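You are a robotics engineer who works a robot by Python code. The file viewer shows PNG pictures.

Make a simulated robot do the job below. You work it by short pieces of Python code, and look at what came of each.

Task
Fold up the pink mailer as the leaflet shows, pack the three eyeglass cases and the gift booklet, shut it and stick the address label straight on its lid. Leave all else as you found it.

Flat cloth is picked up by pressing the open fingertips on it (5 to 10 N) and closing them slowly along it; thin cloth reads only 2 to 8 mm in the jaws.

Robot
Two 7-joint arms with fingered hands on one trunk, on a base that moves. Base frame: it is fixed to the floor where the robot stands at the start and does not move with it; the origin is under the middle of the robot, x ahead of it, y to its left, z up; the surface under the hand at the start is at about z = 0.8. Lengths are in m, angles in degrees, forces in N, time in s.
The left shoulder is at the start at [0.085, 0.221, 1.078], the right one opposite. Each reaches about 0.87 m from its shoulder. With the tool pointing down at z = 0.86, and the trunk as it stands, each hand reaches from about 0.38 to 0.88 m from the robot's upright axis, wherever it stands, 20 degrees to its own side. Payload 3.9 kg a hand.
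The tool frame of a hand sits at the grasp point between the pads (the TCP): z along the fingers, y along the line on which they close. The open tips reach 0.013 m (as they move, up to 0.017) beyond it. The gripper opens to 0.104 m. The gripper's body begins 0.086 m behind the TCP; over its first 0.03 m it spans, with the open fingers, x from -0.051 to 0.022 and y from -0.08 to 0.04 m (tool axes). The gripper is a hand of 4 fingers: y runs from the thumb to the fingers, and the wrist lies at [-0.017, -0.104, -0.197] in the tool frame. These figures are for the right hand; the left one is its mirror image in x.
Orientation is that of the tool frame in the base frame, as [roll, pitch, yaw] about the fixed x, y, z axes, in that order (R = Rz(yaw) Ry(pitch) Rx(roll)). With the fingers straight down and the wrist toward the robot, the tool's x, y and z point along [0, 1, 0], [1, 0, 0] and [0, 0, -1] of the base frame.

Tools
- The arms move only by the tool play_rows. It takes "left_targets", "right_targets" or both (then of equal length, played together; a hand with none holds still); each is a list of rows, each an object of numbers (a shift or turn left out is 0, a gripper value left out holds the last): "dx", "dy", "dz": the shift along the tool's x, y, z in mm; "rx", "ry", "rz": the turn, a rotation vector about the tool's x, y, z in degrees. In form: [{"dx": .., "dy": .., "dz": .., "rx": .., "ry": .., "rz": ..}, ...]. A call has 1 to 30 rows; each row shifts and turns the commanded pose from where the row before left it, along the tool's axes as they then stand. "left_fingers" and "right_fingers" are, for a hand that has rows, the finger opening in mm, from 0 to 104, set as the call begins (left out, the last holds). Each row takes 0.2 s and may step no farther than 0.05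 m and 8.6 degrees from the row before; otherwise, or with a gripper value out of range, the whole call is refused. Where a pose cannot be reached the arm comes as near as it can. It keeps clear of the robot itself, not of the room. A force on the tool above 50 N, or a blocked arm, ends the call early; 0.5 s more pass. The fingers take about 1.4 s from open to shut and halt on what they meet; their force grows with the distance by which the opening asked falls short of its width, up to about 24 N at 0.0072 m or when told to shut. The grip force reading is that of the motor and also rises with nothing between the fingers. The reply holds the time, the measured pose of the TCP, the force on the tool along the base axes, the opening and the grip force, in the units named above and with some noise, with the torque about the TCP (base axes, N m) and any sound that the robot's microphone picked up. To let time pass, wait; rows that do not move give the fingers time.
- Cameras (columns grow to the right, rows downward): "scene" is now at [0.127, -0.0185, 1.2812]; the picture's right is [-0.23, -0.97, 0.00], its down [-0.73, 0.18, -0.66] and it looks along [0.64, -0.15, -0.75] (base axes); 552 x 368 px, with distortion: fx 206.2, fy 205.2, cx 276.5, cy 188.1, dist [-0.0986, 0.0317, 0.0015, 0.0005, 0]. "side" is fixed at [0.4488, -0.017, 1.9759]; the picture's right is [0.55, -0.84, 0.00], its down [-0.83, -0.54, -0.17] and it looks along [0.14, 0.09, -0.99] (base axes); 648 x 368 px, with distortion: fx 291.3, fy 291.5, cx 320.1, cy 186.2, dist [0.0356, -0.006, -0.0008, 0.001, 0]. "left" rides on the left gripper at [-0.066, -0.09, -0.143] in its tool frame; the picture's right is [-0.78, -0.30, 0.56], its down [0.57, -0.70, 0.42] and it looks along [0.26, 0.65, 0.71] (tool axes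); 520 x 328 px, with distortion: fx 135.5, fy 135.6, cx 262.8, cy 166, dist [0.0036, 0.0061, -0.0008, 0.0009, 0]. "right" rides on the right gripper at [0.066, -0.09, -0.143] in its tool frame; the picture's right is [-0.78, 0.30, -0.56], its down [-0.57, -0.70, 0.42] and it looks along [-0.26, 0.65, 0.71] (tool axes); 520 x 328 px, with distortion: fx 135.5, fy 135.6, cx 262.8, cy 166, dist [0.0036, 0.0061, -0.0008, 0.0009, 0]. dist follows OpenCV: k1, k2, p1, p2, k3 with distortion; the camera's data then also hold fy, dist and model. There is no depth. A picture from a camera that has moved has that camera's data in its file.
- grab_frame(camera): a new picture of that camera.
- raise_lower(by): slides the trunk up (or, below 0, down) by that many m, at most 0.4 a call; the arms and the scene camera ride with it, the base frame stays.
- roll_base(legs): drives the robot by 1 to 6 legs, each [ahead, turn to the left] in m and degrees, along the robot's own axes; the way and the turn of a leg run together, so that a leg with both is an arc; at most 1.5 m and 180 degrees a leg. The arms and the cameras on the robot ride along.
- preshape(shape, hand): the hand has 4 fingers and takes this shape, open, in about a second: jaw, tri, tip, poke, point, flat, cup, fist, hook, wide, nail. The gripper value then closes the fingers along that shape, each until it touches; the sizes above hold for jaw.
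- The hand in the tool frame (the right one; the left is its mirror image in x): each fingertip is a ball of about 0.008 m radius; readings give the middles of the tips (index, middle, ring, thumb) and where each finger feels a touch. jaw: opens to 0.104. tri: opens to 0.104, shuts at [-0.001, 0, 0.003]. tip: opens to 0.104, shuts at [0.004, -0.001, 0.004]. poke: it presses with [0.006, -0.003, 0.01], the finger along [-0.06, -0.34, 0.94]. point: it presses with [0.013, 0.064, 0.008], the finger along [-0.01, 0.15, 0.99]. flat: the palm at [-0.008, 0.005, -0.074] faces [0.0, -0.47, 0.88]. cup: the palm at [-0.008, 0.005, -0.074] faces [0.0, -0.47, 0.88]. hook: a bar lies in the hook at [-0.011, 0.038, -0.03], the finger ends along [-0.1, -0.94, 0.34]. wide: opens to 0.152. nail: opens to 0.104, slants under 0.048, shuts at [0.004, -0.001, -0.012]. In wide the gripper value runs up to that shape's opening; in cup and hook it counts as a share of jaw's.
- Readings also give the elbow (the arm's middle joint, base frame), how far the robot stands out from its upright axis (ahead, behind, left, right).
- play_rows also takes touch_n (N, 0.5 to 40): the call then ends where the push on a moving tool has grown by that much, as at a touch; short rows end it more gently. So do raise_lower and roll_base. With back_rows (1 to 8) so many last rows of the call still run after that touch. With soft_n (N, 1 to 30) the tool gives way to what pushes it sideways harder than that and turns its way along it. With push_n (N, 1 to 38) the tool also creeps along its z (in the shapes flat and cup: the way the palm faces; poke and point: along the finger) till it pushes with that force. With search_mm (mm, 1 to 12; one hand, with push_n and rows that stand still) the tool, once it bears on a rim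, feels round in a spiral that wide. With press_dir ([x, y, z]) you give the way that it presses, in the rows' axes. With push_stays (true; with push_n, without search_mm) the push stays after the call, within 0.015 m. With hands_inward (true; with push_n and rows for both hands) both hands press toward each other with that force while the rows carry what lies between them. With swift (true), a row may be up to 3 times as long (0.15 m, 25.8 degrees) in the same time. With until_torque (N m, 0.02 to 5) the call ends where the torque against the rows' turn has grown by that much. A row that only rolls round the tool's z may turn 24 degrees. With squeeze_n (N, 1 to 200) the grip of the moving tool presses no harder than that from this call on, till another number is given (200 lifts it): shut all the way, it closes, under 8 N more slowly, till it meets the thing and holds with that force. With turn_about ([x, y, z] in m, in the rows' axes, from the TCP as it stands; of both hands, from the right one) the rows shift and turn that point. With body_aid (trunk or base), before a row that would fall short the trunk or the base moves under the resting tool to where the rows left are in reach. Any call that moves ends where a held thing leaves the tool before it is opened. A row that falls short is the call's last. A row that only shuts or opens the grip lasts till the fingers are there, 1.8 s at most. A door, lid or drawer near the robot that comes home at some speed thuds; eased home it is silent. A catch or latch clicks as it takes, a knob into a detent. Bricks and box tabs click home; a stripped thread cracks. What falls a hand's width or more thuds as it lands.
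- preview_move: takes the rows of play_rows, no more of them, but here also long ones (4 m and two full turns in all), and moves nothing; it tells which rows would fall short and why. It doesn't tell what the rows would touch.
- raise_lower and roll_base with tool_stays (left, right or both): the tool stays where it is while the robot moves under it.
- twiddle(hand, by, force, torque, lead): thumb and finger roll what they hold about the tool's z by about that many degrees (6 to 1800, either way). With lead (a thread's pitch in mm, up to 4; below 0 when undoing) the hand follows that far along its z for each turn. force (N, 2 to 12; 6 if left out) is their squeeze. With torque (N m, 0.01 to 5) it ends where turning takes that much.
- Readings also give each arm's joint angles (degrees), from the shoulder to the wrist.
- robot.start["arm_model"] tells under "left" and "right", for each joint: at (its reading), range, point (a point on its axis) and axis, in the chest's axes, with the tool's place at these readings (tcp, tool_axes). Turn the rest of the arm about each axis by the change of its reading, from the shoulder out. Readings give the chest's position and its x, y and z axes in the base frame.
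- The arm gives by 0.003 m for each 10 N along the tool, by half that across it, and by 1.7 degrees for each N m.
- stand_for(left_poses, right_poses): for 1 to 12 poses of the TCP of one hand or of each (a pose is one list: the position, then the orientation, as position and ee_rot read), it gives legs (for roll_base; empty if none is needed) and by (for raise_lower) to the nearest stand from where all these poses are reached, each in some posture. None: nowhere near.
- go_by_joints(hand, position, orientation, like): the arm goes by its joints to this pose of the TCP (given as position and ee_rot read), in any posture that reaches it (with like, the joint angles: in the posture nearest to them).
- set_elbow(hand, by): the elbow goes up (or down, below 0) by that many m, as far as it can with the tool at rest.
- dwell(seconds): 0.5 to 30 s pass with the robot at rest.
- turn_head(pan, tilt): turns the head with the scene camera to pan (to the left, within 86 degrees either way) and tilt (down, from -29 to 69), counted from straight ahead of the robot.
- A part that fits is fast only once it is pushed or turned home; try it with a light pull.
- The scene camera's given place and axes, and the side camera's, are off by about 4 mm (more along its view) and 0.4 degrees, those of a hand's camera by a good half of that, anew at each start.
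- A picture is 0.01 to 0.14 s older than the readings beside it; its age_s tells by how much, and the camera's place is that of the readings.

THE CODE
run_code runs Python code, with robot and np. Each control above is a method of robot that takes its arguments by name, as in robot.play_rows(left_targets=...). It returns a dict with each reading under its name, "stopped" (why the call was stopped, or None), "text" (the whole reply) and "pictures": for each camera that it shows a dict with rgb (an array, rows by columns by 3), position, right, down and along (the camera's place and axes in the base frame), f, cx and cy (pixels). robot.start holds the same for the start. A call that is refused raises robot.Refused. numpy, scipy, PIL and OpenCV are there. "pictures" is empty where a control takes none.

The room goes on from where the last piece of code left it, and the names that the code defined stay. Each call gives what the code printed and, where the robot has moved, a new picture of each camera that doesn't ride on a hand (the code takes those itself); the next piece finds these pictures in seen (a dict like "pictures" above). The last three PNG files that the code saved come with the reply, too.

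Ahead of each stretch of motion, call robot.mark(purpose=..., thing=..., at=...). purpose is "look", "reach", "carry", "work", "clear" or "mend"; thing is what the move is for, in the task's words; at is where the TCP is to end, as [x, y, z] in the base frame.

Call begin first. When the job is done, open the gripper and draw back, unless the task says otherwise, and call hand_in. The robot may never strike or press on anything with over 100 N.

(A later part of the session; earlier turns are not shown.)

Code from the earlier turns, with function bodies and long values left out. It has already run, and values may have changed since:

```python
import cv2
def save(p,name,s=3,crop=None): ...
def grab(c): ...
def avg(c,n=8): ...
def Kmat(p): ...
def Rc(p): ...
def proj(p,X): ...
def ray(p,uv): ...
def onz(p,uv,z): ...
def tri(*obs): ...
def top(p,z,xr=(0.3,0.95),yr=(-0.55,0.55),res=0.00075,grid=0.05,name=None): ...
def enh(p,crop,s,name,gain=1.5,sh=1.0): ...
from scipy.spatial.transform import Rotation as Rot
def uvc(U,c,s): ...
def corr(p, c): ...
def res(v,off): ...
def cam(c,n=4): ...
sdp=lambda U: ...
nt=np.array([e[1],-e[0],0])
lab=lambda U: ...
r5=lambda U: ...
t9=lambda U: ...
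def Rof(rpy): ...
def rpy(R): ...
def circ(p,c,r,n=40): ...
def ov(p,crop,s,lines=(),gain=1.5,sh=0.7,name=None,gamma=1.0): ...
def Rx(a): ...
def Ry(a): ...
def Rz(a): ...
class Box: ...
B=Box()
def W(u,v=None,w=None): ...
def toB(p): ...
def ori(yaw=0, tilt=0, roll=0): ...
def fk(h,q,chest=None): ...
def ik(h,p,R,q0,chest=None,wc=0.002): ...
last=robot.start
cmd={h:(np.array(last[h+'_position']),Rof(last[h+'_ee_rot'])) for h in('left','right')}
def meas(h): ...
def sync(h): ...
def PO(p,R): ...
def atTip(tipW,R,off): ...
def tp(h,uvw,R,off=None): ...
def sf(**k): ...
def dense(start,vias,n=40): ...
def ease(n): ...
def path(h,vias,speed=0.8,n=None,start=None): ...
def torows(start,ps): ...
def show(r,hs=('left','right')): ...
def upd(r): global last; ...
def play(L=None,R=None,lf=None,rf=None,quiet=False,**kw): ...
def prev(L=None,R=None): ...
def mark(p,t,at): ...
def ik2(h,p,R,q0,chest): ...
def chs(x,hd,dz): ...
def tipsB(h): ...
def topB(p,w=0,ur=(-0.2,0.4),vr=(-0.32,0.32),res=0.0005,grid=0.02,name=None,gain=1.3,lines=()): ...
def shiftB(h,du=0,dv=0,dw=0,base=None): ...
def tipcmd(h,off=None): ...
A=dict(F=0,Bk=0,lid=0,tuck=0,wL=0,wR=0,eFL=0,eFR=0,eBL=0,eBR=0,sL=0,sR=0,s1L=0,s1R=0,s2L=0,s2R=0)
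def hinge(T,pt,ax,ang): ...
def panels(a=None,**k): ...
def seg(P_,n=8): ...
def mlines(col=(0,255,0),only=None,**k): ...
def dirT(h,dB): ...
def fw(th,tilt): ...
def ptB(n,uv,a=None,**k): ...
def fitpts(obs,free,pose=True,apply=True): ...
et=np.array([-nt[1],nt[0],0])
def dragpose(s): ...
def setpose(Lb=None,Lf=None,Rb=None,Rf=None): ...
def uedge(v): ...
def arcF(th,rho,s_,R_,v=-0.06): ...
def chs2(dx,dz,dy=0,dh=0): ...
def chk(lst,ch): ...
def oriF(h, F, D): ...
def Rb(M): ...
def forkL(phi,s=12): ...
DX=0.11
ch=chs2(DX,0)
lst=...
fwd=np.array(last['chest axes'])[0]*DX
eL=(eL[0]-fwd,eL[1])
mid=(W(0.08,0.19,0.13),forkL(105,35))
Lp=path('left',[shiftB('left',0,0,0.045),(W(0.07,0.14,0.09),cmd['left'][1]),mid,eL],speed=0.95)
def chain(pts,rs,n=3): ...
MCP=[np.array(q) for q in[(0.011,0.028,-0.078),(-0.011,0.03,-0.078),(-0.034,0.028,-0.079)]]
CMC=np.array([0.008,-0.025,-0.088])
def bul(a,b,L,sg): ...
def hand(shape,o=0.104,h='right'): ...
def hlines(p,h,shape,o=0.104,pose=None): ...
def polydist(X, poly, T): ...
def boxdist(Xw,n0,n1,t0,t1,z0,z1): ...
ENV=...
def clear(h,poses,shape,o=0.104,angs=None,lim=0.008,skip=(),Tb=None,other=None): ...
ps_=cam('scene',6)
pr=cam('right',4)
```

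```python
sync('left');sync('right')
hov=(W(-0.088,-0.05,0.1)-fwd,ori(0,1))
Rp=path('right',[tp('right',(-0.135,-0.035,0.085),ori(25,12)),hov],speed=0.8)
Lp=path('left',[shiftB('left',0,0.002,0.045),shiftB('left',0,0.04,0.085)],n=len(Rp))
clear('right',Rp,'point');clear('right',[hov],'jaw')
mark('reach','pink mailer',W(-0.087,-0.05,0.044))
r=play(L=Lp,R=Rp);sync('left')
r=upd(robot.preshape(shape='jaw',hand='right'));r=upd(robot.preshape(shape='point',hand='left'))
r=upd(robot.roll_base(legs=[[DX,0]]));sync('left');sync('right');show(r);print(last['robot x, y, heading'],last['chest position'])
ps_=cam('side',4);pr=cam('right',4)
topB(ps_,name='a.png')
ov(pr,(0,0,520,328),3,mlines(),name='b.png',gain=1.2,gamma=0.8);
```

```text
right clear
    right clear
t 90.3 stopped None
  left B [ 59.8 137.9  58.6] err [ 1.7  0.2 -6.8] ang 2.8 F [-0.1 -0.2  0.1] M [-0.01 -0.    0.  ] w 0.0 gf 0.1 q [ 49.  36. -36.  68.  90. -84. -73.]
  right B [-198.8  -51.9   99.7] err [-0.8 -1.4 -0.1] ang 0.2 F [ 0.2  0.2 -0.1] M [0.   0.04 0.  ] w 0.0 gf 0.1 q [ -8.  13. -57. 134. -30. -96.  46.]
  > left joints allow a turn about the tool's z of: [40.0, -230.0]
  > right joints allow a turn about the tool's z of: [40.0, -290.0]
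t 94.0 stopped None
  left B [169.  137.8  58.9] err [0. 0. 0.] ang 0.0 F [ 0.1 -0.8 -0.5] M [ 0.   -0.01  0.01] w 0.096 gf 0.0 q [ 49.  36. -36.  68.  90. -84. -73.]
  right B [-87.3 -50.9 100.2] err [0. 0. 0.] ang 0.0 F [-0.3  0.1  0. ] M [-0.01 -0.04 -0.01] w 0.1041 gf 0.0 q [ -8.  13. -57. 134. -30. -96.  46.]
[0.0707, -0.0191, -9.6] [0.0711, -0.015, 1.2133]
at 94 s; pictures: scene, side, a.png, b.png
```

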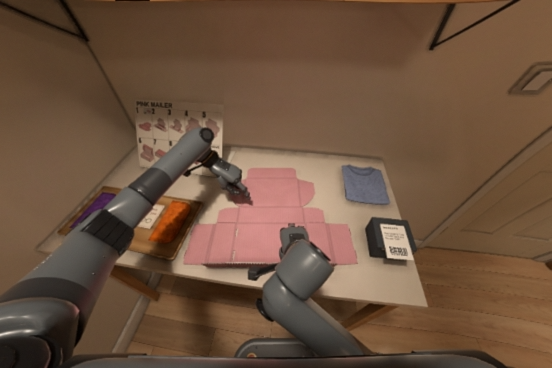

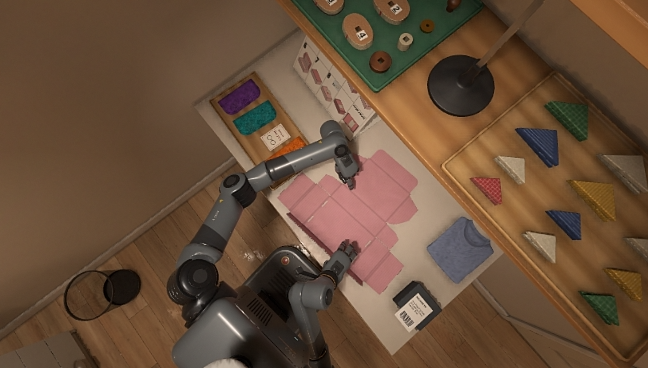

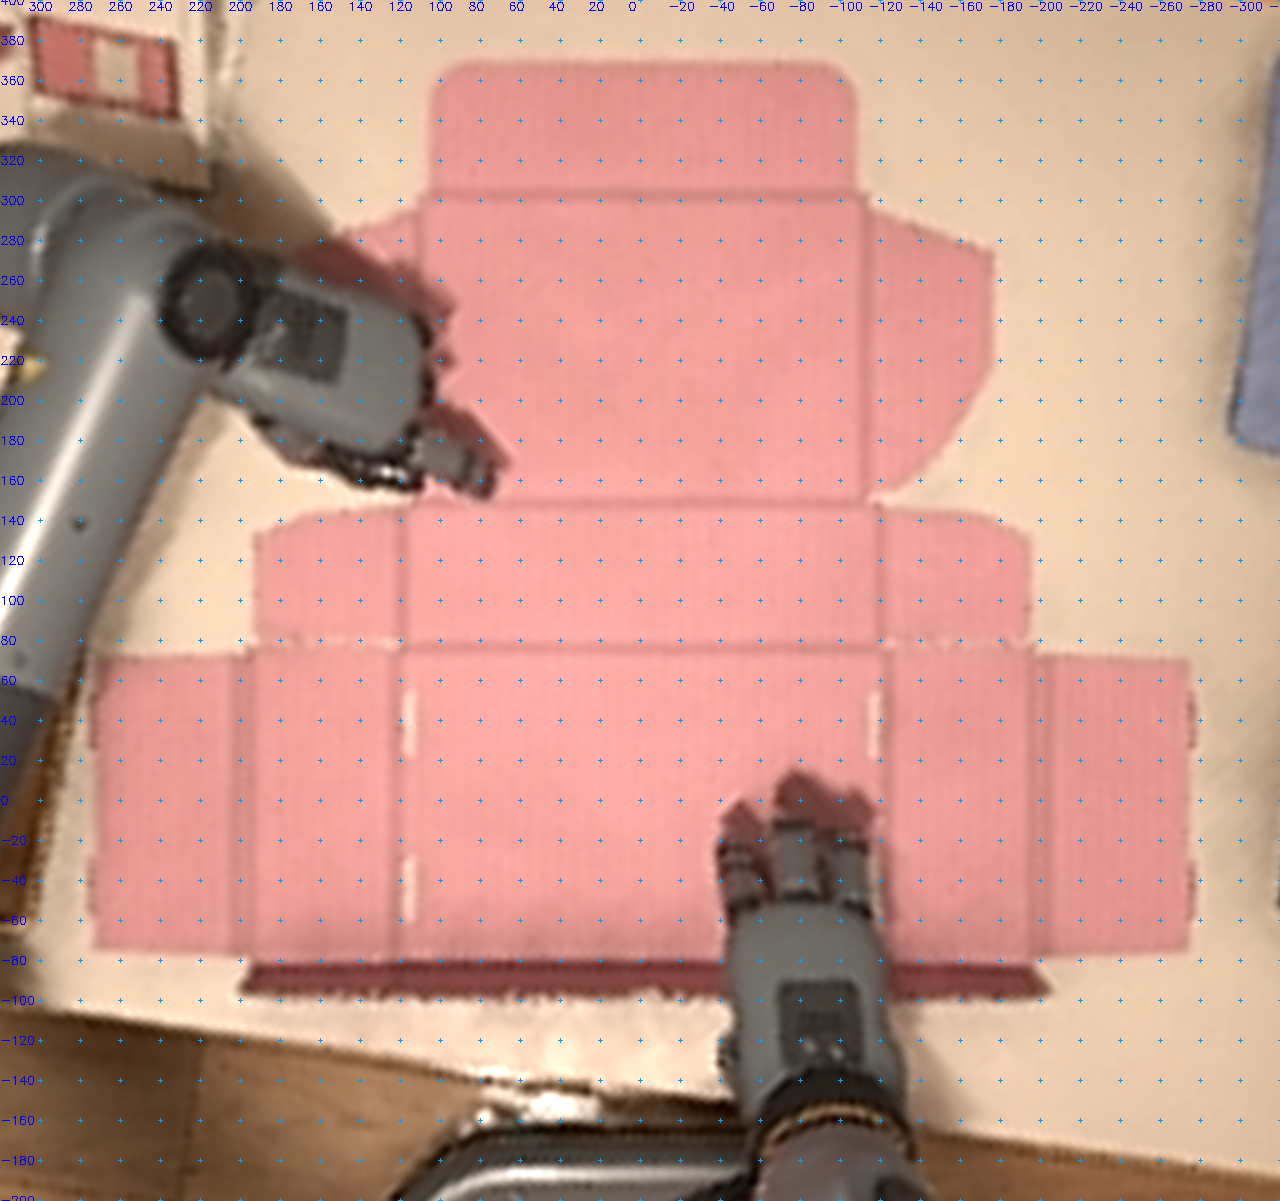

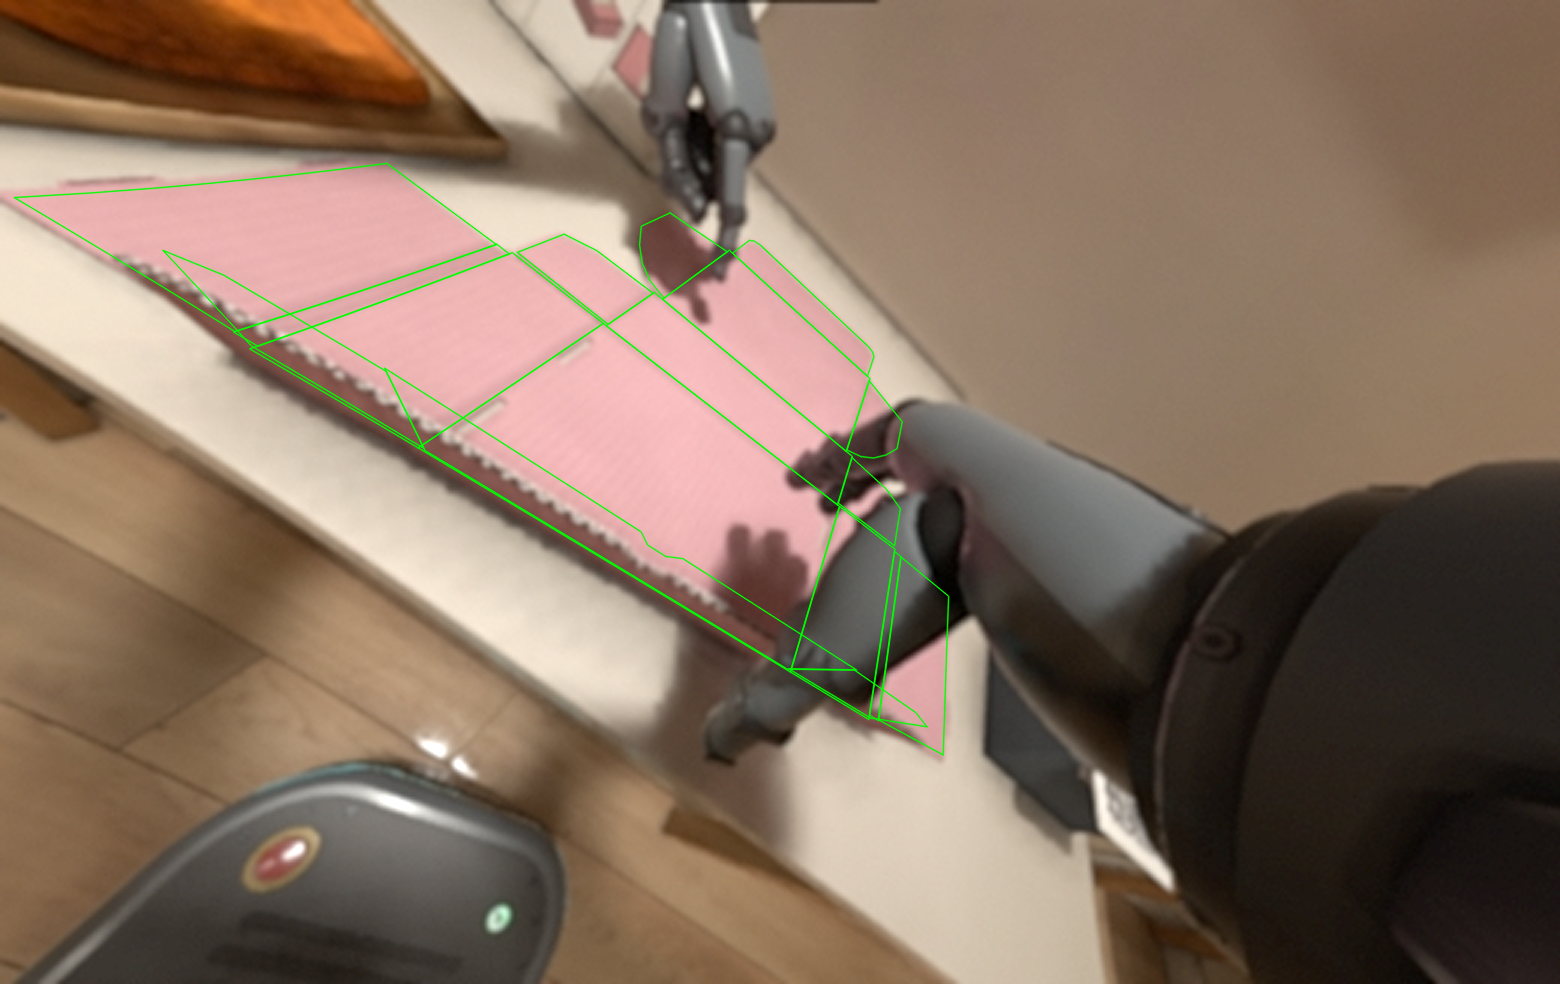

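```python
B.c=W(-0.002,0,0);A['F']=76
eL=tp('left',(0.232,0.212,0.036),forkL(15))
Lp=path('left',[tp('left',(0.19,0.16,0.12),forkL(120,50)),tp('left',(0.225,0.21,0.075),forkL(45,20)),eL],speed=1.0)
PIN=(W(-0.091,-0.05,0.045),ori(0,3))
Rp=path('right',[(W(-0.093,-0.05,0.075),ori(0,3)),PIN],n=10)
print(len(Lp));clear('left',Lp,'point');clear('right',Rp,'jaw',0.05);prev(L=Lp,R=Rp);
```

```text
32
    left ('wrist', 'tray') ((9, -7), '..', (11, -48), '..', (21, 7))
    left ('wrist', 'table') ((10, 1), '..', (13, -48), '..', (20, 6))
    left ('wrist', 's2L') ((11, 6), '..', (18, -46), '..', (20, 3))
    left ('wrist', 'eBL') [(14, 5), (15, -7), (16, -9), (17, -2)]
    left ('wrist', 'sL') [(14, 5), (15, -10), (16, -28), (17, -34), (18, -32), (19, -7)]
    left ('wrist', 's1L') [(14, -2), (15, -19), (16, -33), (17, -29), (18, -41), (19, -14)]
    left ('palm', 'table') [(15, 4), (16, -2), (17, -3)]
    left ('palm', 'eBL') [(15, 3), (16, -4), (17, -5), (18, 6)]
    left ('palm', 'sL') [(16, 7), (17, 0), (18, 7)]
    left ('palm', 's1L') [(17, 7)]
    left ('wrist', 'eFL') [(18, 7)]
    right clear
Traceback (most recent call last):
  File "code52", line 7, in <module>
    print(len(Lp));clear('left',Lp,'point');clear('right',Rp,'jaw',0.05);prev(L=Lp,R=Rp);
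                                                                         ~~~~^^^^^^^^^^^
  File "code14", line 63, in prev
    r=robot.preview_move(**a); print(r['text']); return r
Refused: the rows must be a list of 1 to 30 entries
at 94 s; pictures: none, as the robot has not moved
```

```python
AX=np.array([0,0.6018,0.7986])
def spin(R,a): return R@Rot.from_rotvec(AX*np.radians(a)).as_matrix()
def WR(h): return np.array([0.017 if h=='left' else -0.017,-0.104,-0.197])
def viaw(h,a,b,R,s=0.5,up=0):
    w=(a[0]+a[1]@WR(h))*(1-s)+(b[0]+b[1]@WR(h))*s+[0,0,up]; return (w-R@WR(h),R)
for a in(80,-80):
    Rm=spin(cmd['left'][1],a);print(a,-Rm[:,0]@Rz(B.yaw))
Rm=spin(cmd['left'][1],80) if (-spin(cmd['left'][1],80)[:,0])[2]>0 else spin(cmd['left'][1],-80)
Lp=path('left',[viaw('left',cmd['left'],eL,Rm,0.5,0.02),eL],speed=1.0)
print(len(Lp));clear('left',Lp,'point');prev(L=Lp,R=Rp);
```

```text
80 [-0.053   0.8044 -0.5918]
-80 [-0.2902 -0.7506  0.5936]
23
    left clear
every row is in reach
left fingertips at the last pose, as now bent (base frame): [[0.779, 0.101, 0.84], [0.747, 0.159, 0.903], [0.729, 0.167, 0.902], [0.78, 0.125, 0.873]]
right fingertips at the last pose, as now bent (base frame): [[0.476, -0.101, 0.848], [0.473, -0.123, 0.847], [0.468, -0.147, 0.851], [0.357, -0.092, 0.844]]
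at 94 s; pictures: scene, side
```

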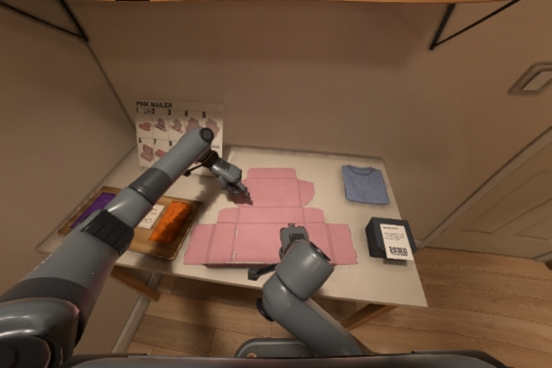

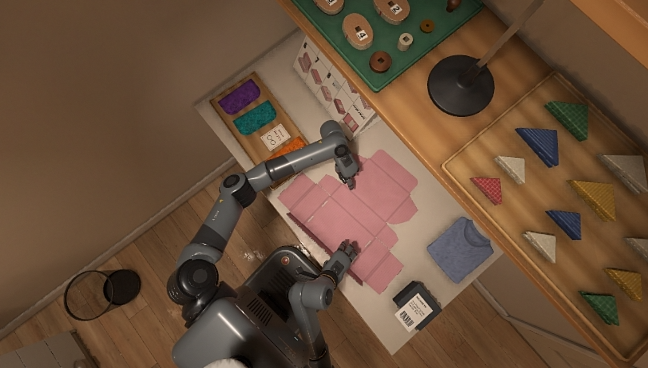

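```python
mark('reach','pink mailer',PIN[0])
r=play(L=Lp,R=path('right',[(W(-0.093,-0.05,0.075),ori(0,3)),PIN],n=len(Lp)),rf=36)
r=play(R=[PIN],rf=0)
print(last['right_fingertips'],tipsB('right'),tipsB('left'))
pl=cam('left',4);pr=cam('right',4)
ov(pl,(0,0,520,328),3,mlines(),name='a.png',gain=1.2,gamma=0.8);
ov(pr,(0,0,520,328),3,mlines(),name='b.png',gain=1.2,gamma=0.8);
```

```text
t 99.0 stopped None
  left B [205.4 207.3  94.1] err [ 2.2 -1.   0.9] ang 0.3 F [1.3 0.2 0.5] M [ 0.02  0.   -0.01] w 0.096 gf 0.0 q [ 37.  46. -26.  64. 104. -74.  83.]
  right B [-89.6 -49.4  43.4] err [ 1.4  0.6 -1.6] ang 0.2 F [-1.5 -0.2 -0.1] M [-0.01  0.03 -0.03] w 0.0342 gf 0.2 q [-12.  18. -59. 129. -34. -84.  53.]
  > left joints allow a turn about the tool's z of: [100.0, -30.0]
  > right joints allow a turn about the tool's z of: [50.0, -320.0]
t 100.7 stopped None
  left B [205.3 207.4  93.9] err [ 2.1 -0.9  0.7] ang 0.3 F [ 0.2 -1.4 -0.2] M [0.04 0.02 0.02] w 0.096 gf 0.0 q [ 37.  46. -26.  64. 104. -74.  83.]
  right B [-89.6 -49.5  43.4] err [ 1.4  0.5 -1.6] ang 0.3 F [0.7 0.3 0.6] M [-0.09 -0.02  0.07] w 0.0 gf 24.3 q [-12.  18. -59. 129. -34. -84.  53.]
  > left_mean force: [0.02, -0.1, 0.19]
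  > right_mean force: [0.17, 0.05, 0.21]
  > right_touch: [[0.0075, 0.0011, 0.0047], [-0.0108, 0.0014, 0.0049], [-0.0301, -0.0007, 0.002], [0.0003, -0.003, 0.0018]]
  > right joints allow a turn about the tool's z of: [50.0, -320.0]
[[0.0072, 0.0061, 0.0042], [-0.0112, 0.0058, 0.0046], [-0.0297, 0.0045, 0.0013], [0.0002, -0.0082, 0.003]] [[-83.3003 -42.2896  39.5235]
 [-83.4815 -60.6915  39.1399]
 [-84.8608 -79.1933  42.3971]
 [-97.6073 -49.3641  39.9606]] [[233.7326 211.5167  37.6253]
 [192.0943 263.0538 101.627 ]
 [172.6773 267.5494  99.8634]
 [230.0043 235.2689  71.1789]]
at 101 s; pictures: scene, side, a.png, b.png
```

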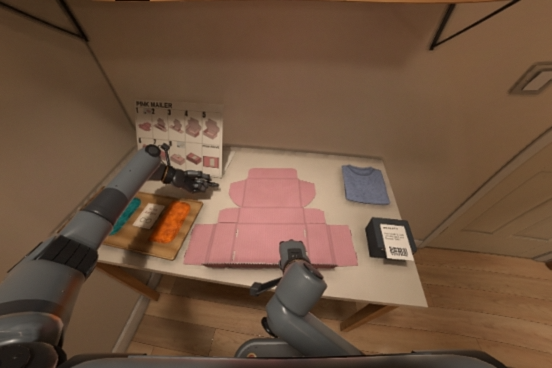

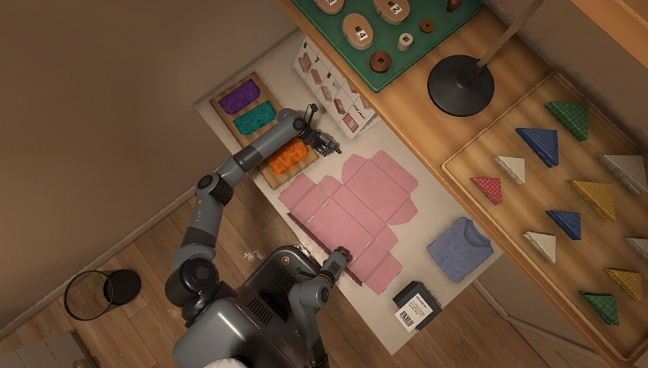

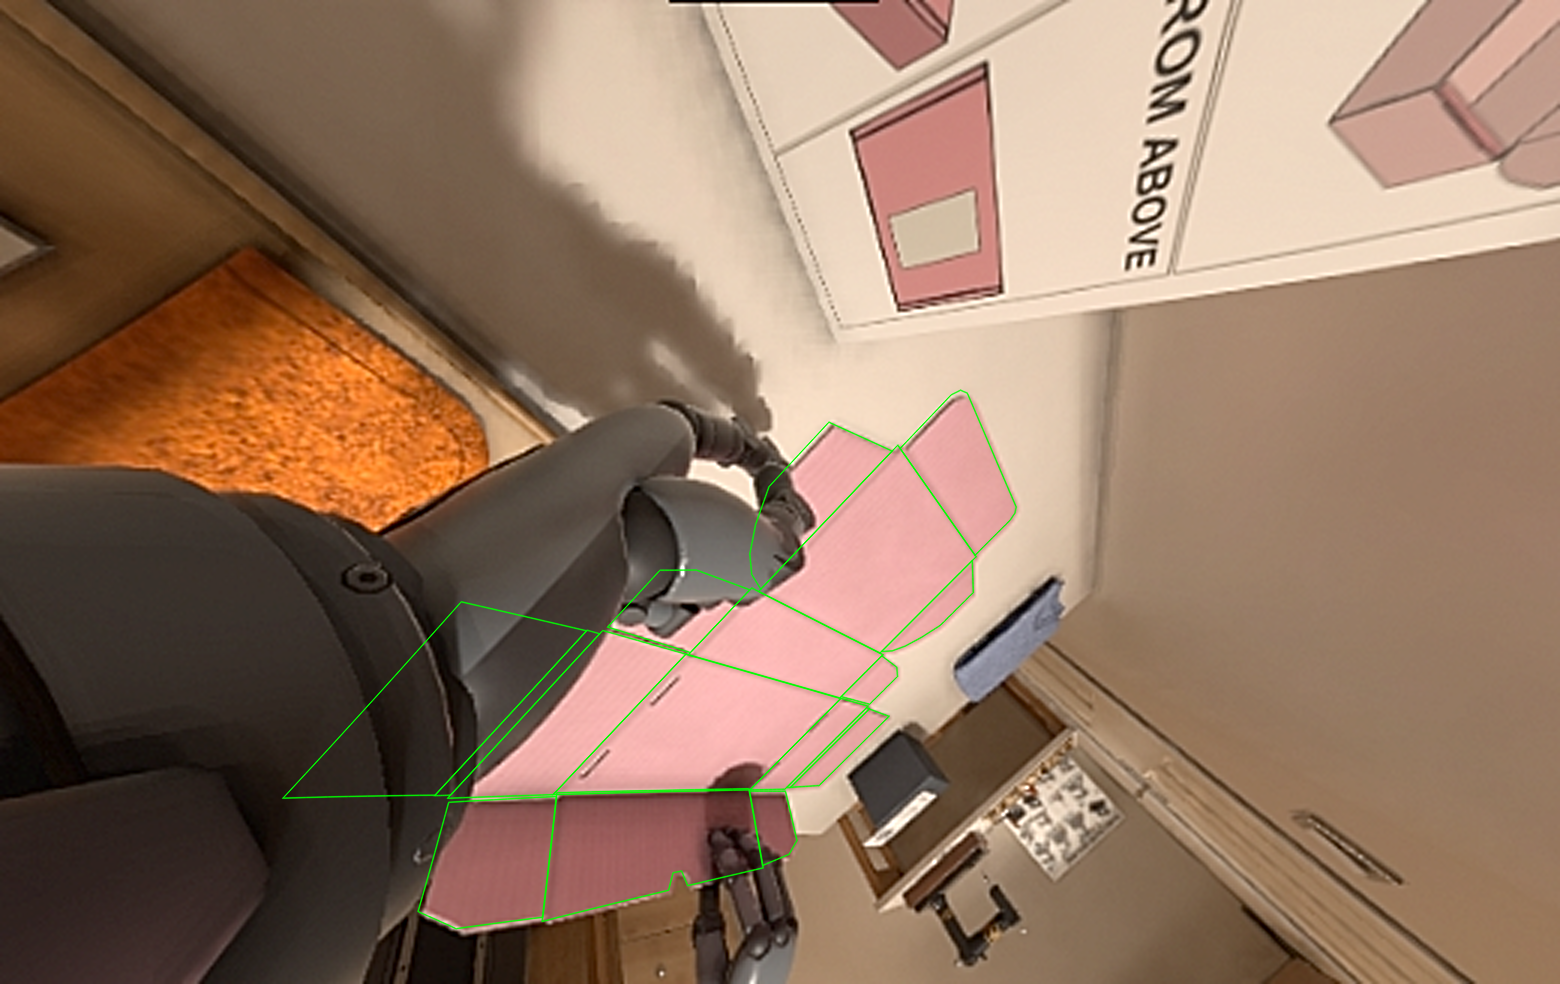

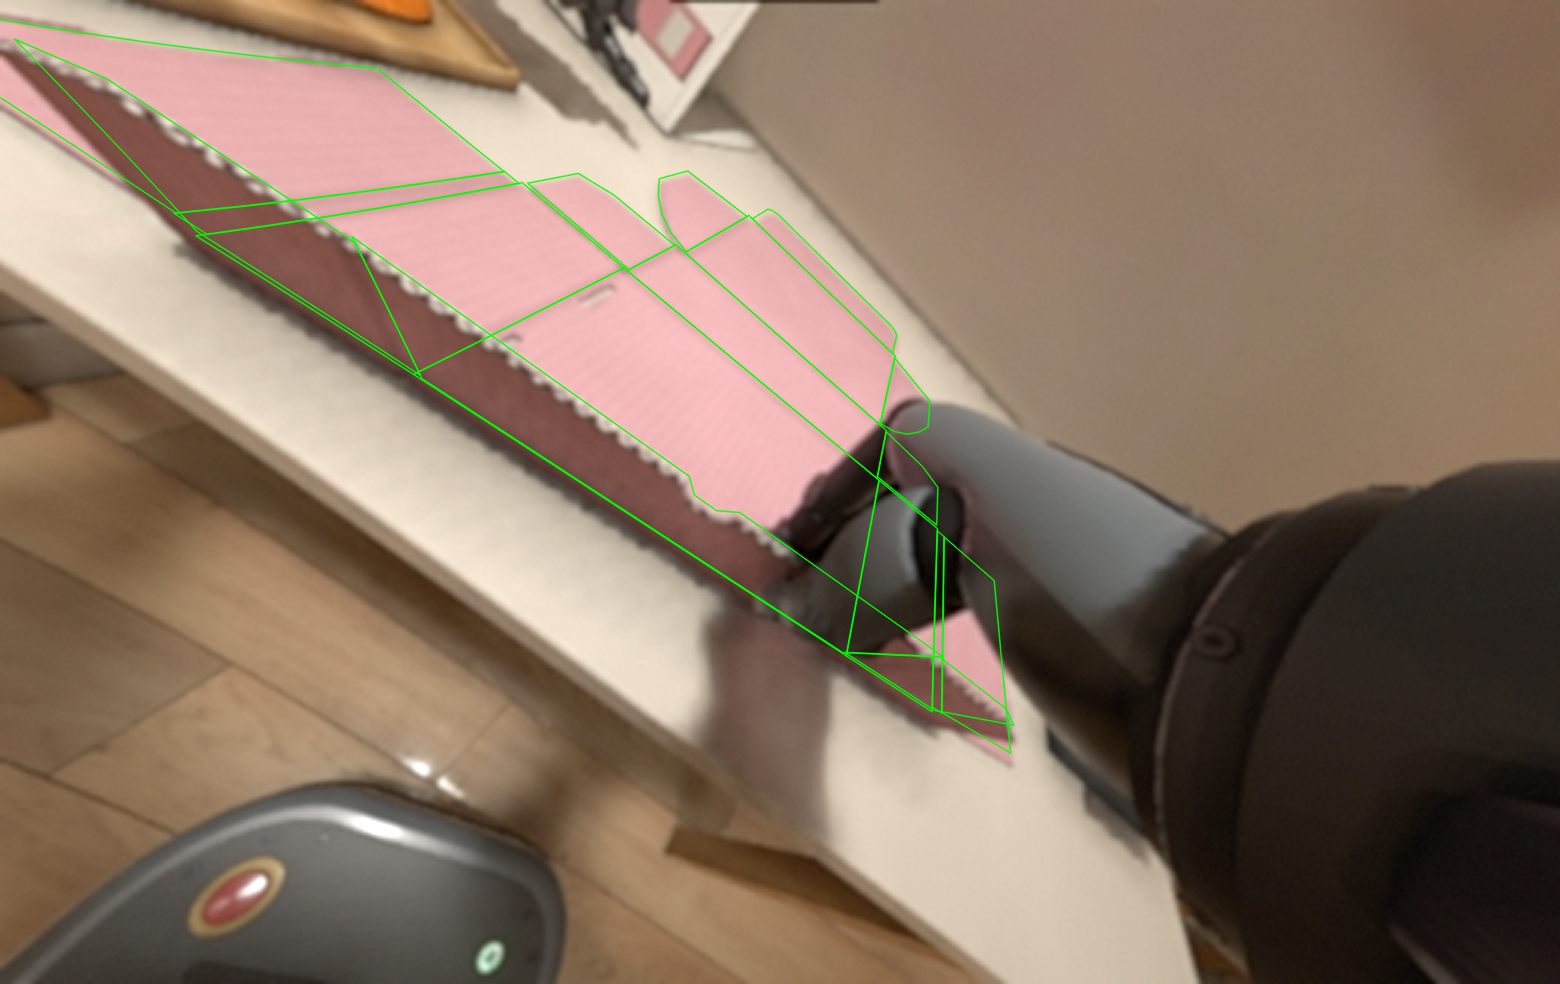

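```python
plLeaf=cam('left',10)
piv=np.array([0.277,-0.175,-0.002])
def tiltT(s,roll=10.5,pitch=7.5):
    Q=Ry(pitch*s)@Rx(roll*s); return Q,piv-Q@piv
def applyT(T,pose):
    Q,t=T; return (W(Q@toB(pose[0])+t),Rb(Q)@pose[1])
Q,t=tiltT(1)
for k in('tuck','wL','wR','s2R','s2L'): print(k,np.round((panels()[k][0]@Q.T+t)[:-1,2]*1000))
Rp=[applyT(tiltT(s),PIN) for s in ease(7)]
mark('work','pink mailer',Rp[-1][0])
r=play(R=Rp+[Rp[-1]]*2)
def mlT(T,col=(0,255,0),**k): return [(W(seg(v[0])@T[0].T+T[1]),col) for n,v in panels(**k).items()]
pl=cam('left',4);pr=cam('right',4)
ov(pl,(140,80,380,328),5,mlT(tiltT(1)),name='a.png',gain=1.2,gamma=0.8);
ov(pr,(0,0,360,260),4,mlT(tiltT(1)),name='b.png',gain=1.2,gamma=0.8);
```

```text
tuck [ 9.  2.  1.  2. 36. 38. 40. 47.]
wL [68. 70. 71. 71. 71. 63. 49.]
wR [27. 23. 19. 13.  7. -0.  9.]
s2R [41. 28.  9. 21.]
s2L [114. 127. 108.  95.]
t 102.8 stopped None
  left B [205.3 207.4  93.9] err [ 2.1 -0.9  0.7] ang 0.3 F [-0.4  0.9 -0.5] M [0.04 0.03 0.02] w 0.096 gf 0.1 q [ 37.  46. -26.  64. 104. -74.  83.]
  right B [-77.8 -61.3 114.1] err [ 1.  -0.6 -0.3] ang 0.2 F [ 0.4  0.9 -0.2] M [-0.09 -0.06  0.05] w 0.0 gf 24.0 q [ -9.  12. -48. 140. -16. -96.  46.]
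  > left_mean force: [-0.62, -0.25, 0.06]
  > right_mean force: [0.11, 0.1, -0.24]
  > right_touch: [[0.0082, 0.001, 0.0046], [-0.0119, 0.0004, 0.0035], [-0.0298, -0.0011, 0.0011], [-0.0001, -0.003, 0.0015]]
  > right joints allow a turn about the tool's z of: [40.0, -280.0]
at 103 s; pictures: scene, side, a.png, b.png
```

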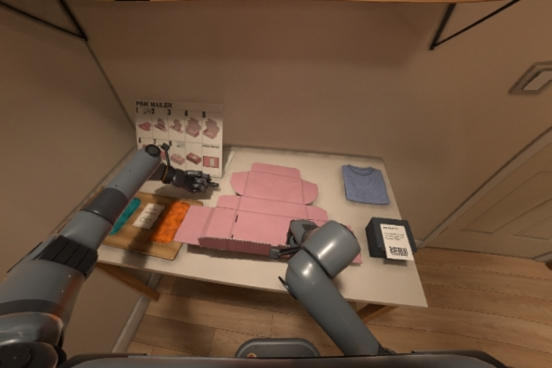

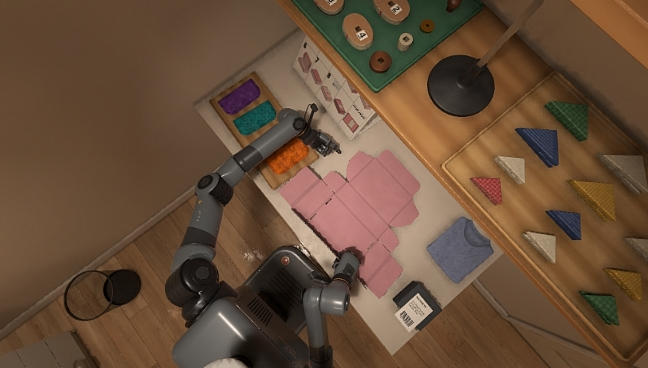

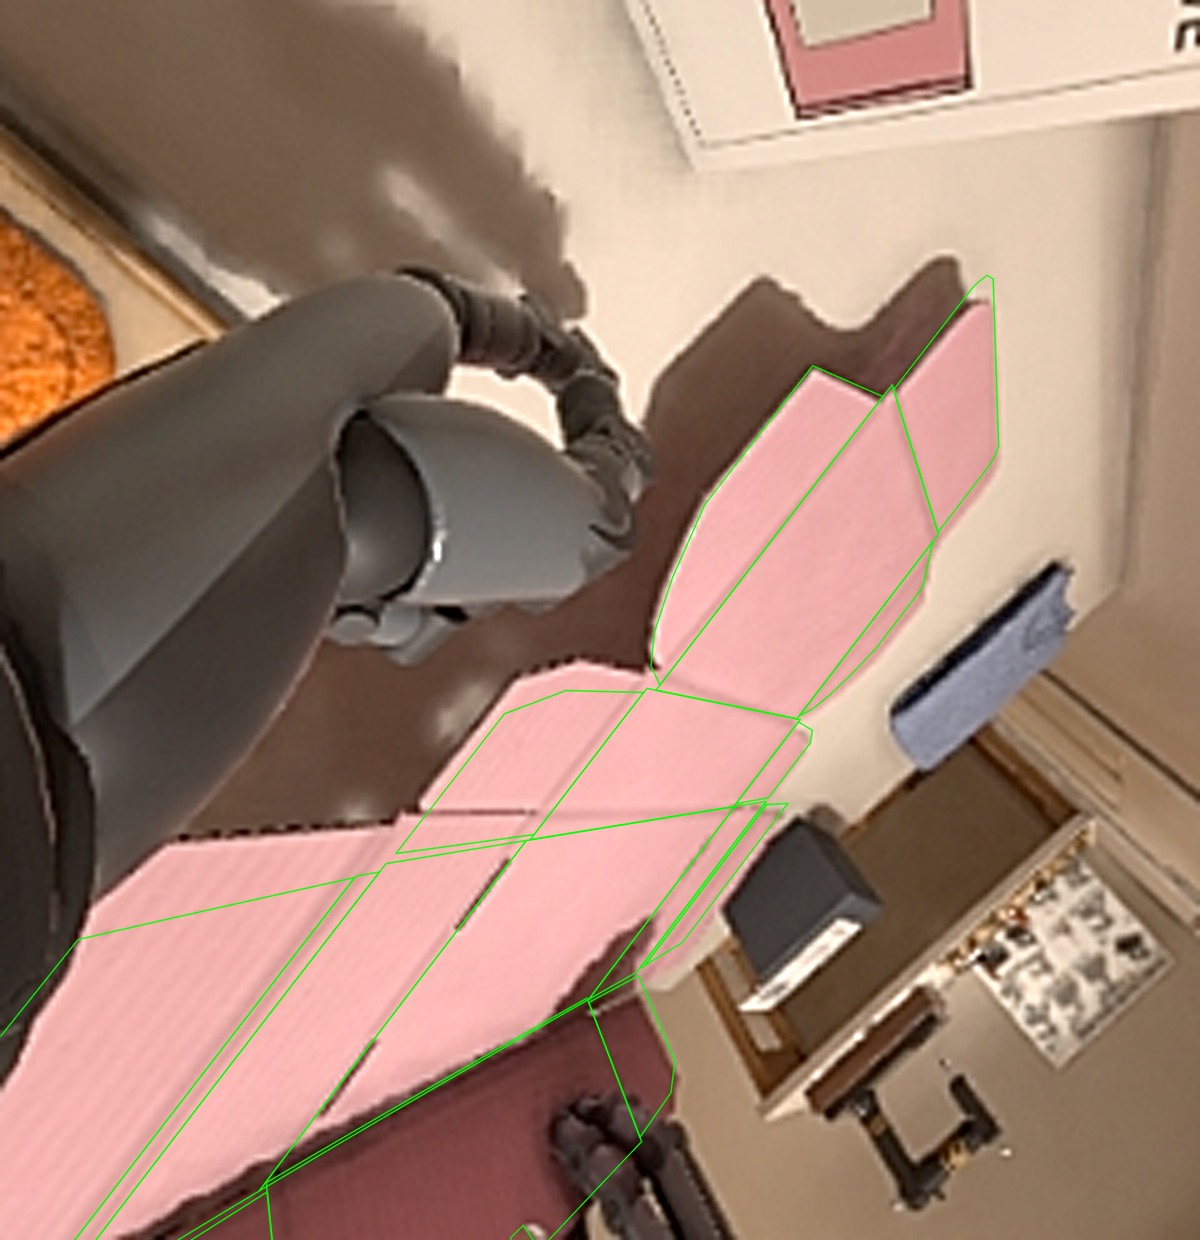

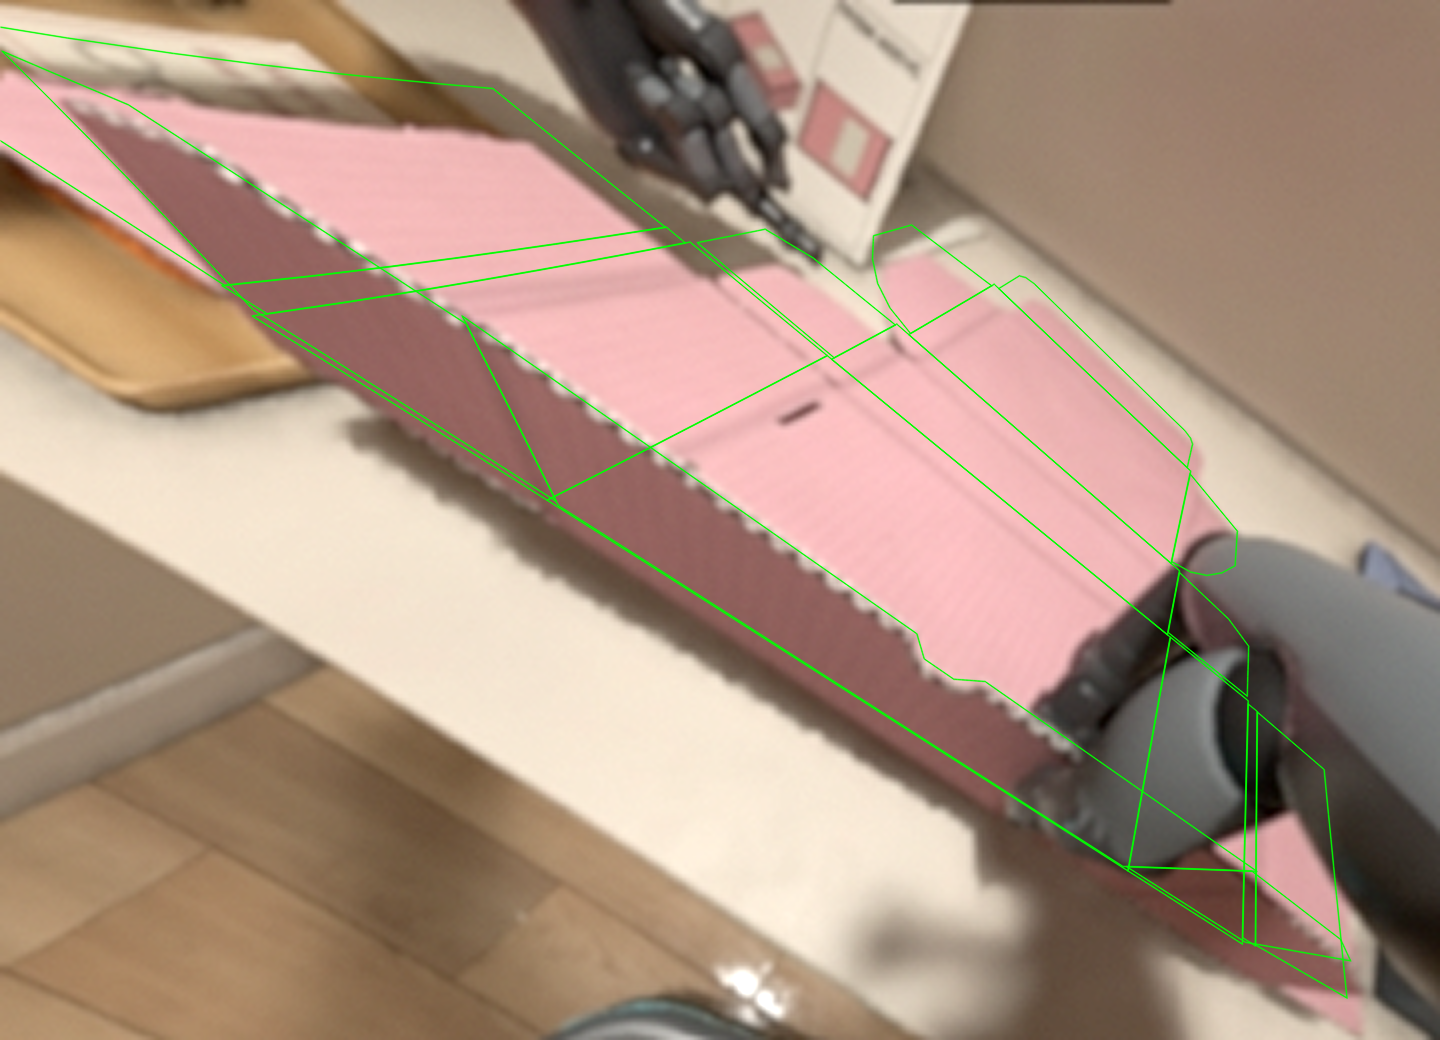

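```python
def triB(*obs):
    X_,r_=tri(*obs); return np.round(toB(X_)*1000,1),r_
print(triB((pl,uvc((812,368),(140,80),5)),(pr,uvc((928,256),(0,0),4))))
print(triB((pl,uvc((706,497),(140,80),5)),(pr,uvc((880,266),(0,0),4))))
print('ear',triB((pl,uvc((516,678),(140,80),5)),(pr,uvc((790,262),(0,0),4))))
print('flap',triB((pl,uvc((168,846),(140,80),5)),(pr,uvc((530,142),(0,0),4))))
print('tuck hinge',triB((pl,uvc((893,388),(140,80),5)),(pr,uvc((1005,314),(0,0),4))))
```

```text
(array([288.4, 153. ,  50.2]), [array([-0.4, -0.1]), array([ 0.2, -0.2])])
(array([228.6, 159.1,  58.5]), [array([-1.7, -0.2]), array([ 0.9, -0.6])])
ear (array([148.5, 177.4,  72.5]), [array([ 1., -0.]), array([-0.7,  0.1])])
flap (array([ 89.1, 254.8,  93.1]), [array([-3.8,  2.1]), array([3. , 1.5])])
tuck hinge (array([314.4,  89.5,  35. ]), [array([-1.7, -0.3]), array([ 0.8, -0.8])])
at 103 s; pictures: none, as the robot has not moved
```

```python
Lp=path('left',[tp('left',(0.24,0.175,0.030),forkL(14)),tp('left',(0.242,0.139,0.029),forkL(14))],speed=0.45)
mark('reach','pink mailer',Lp[-1][0])
r=play(L=Lp,quiet=True)
Rp=[applyT(tiltT(1-s),PIN) for s in ease(8)];Rp[-1]=shiftB('right',0,0,0.0005,Rp[-1])
Lp=path('left',[tp('left',(0.242,0.138,0.033),forkL(14)),tp('left',(0.24,0.131,0.031),forkL(14))],n=8)
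mark('work','pink mailer',Rp[-1][0])
r=play(L=Lp+[Lp[-1]]*2,R=Rp)
print(tipsB('left'))
pl=cam('left',4);pr=cam('right',4)
ov(pl,(140,80,380,328),5,mlines(),name='a.png',gain=1.2,gamma=0.8);
ov(pr,(0,0,360,260),4,mlines(),name='b.png',gain=1.2,gamma=0.8);
for hd,tl,o,u,v in[(35,12,0.05,-0.005,-0.01),(45,15,0.05,-0.005,-0.01),(60,10,0.05,-0.012,-0.01),(75,8,0.06,-0.02,-0.0)]:
    print(hd,tl);clear('right',[(W(u,v,0.012),ori(hd,tl))]*3,'jaw',o,[dict(Bk=90,lid=25),dict(Bk=100,lid=25),dict(Bk=110,lid=25)],skip=('base',),lim=0.004)
```

```text
t 106.4 stopped None
  left B [213.2 126.2  87.5] err [ 1.  -1.1 -1.2] ang 0.2 F [ 0.4  0.3 -1. ] M [0.02 0.01 0.  ] w 0.0001 gf 0.1 q [ 38.  41. -30.  69.  99. -68.  91.]
  right B [-89.9 -49.9  46.1] err [1.1 0.1 0.6] ang 0.4 F [-0.4 -0.2  0.2] M [ 0.03 -0.04 -0.02] w 0.0 gf 24.3 q [-12.  18. -59. 129. -33. -84.  53.]
  > left_mean force: [0.82, 0.16, -0.63]
  > left_touch: [[-0.0131, 0.0518, -0.0183], -, -, -]
  > right_mean force: [-0.22, -0.31, 1.19]
  > right_touch: [[0.0072, 0.0007, 0.0048], [-0.0108, -0.0003, 0.0037], [-0.0294, -0.0018, 0.0013], [-0.0002, -0.0033, 0.0016]]
  > left joints allow a turn about the tool's z of: [100.0, -30.0]
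  > right joints allow a turn about the tool's z of: [50.0, -320.0]
[[241.135  130.2541  29.248 ]
 [200.0562 181.8127  95.313 ]
 [180.5948 186.2522  93.9412]
 [237.394  154.0208  64.1721]]
35 12
    right ('thumb', 'table') [(0, -2), (1, -2), (2, -2)]
    right ('wrist', 'lid') [(2, 0)]
    right ('wrist', 'tuck') [(2, -13)]
    right ('palm', 'lid') [(2, -10)]
    right ('middle', 'lid') [(2, -2)]
    right ('ring', 'Bk') [(2, -1)]
    right ('ring', 'lid') [(2, -10)]
45 15
    right ('thumb', 'table') [(0, -4), (1, -4), (2, -4)]
    right ('wrist', 'lid') [(2, -2)]
    right ('wrist', 'tuck') [(2, -10)]
    right ('wrist', 'wR') [(2, 0)]
    right ('palm', 'lid') [(2, -11)]
    right ('middle', 'lid') [(2, 0)]
    right ('ring', 'Bk') [(2, 0)]
    right ('ring', 'lid') [(2, -11)]
60 10
    right ('thumb', 'table') [(0, -1), (1, -1), (2, -1)]
    right ('wrist', 'lid') [(1, 2), (2, -25)]
    right ('wrist', 'tuck') [(1, 1), (2, -19)]
    right ('wrist', 'wR') [(1, 2), (2, -22)]
    right ('palm', 'lid') [(2, -13)]
    right ('middle', 'lid') [(2, 3)]
    right ('ring', 'lid') [(2, -10)]
75 8
    right ('thumb', 'table') [(0, -1), (1, -1), (2, -1)]
    right ('wrist', 'lid') [(1, -24), (2, -33)]
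    right ('wrist', 'tuck') [(1, -21), (2, -16)]
    right ('wrist', 'wR') [(1, -26), (2, -22)]
    right ('palm', 'lid') [(2, -13)]
    right ('ring', 'lid') [(2, -5)]
at 106 s; pictures: scene, side, a.png, b.png
```

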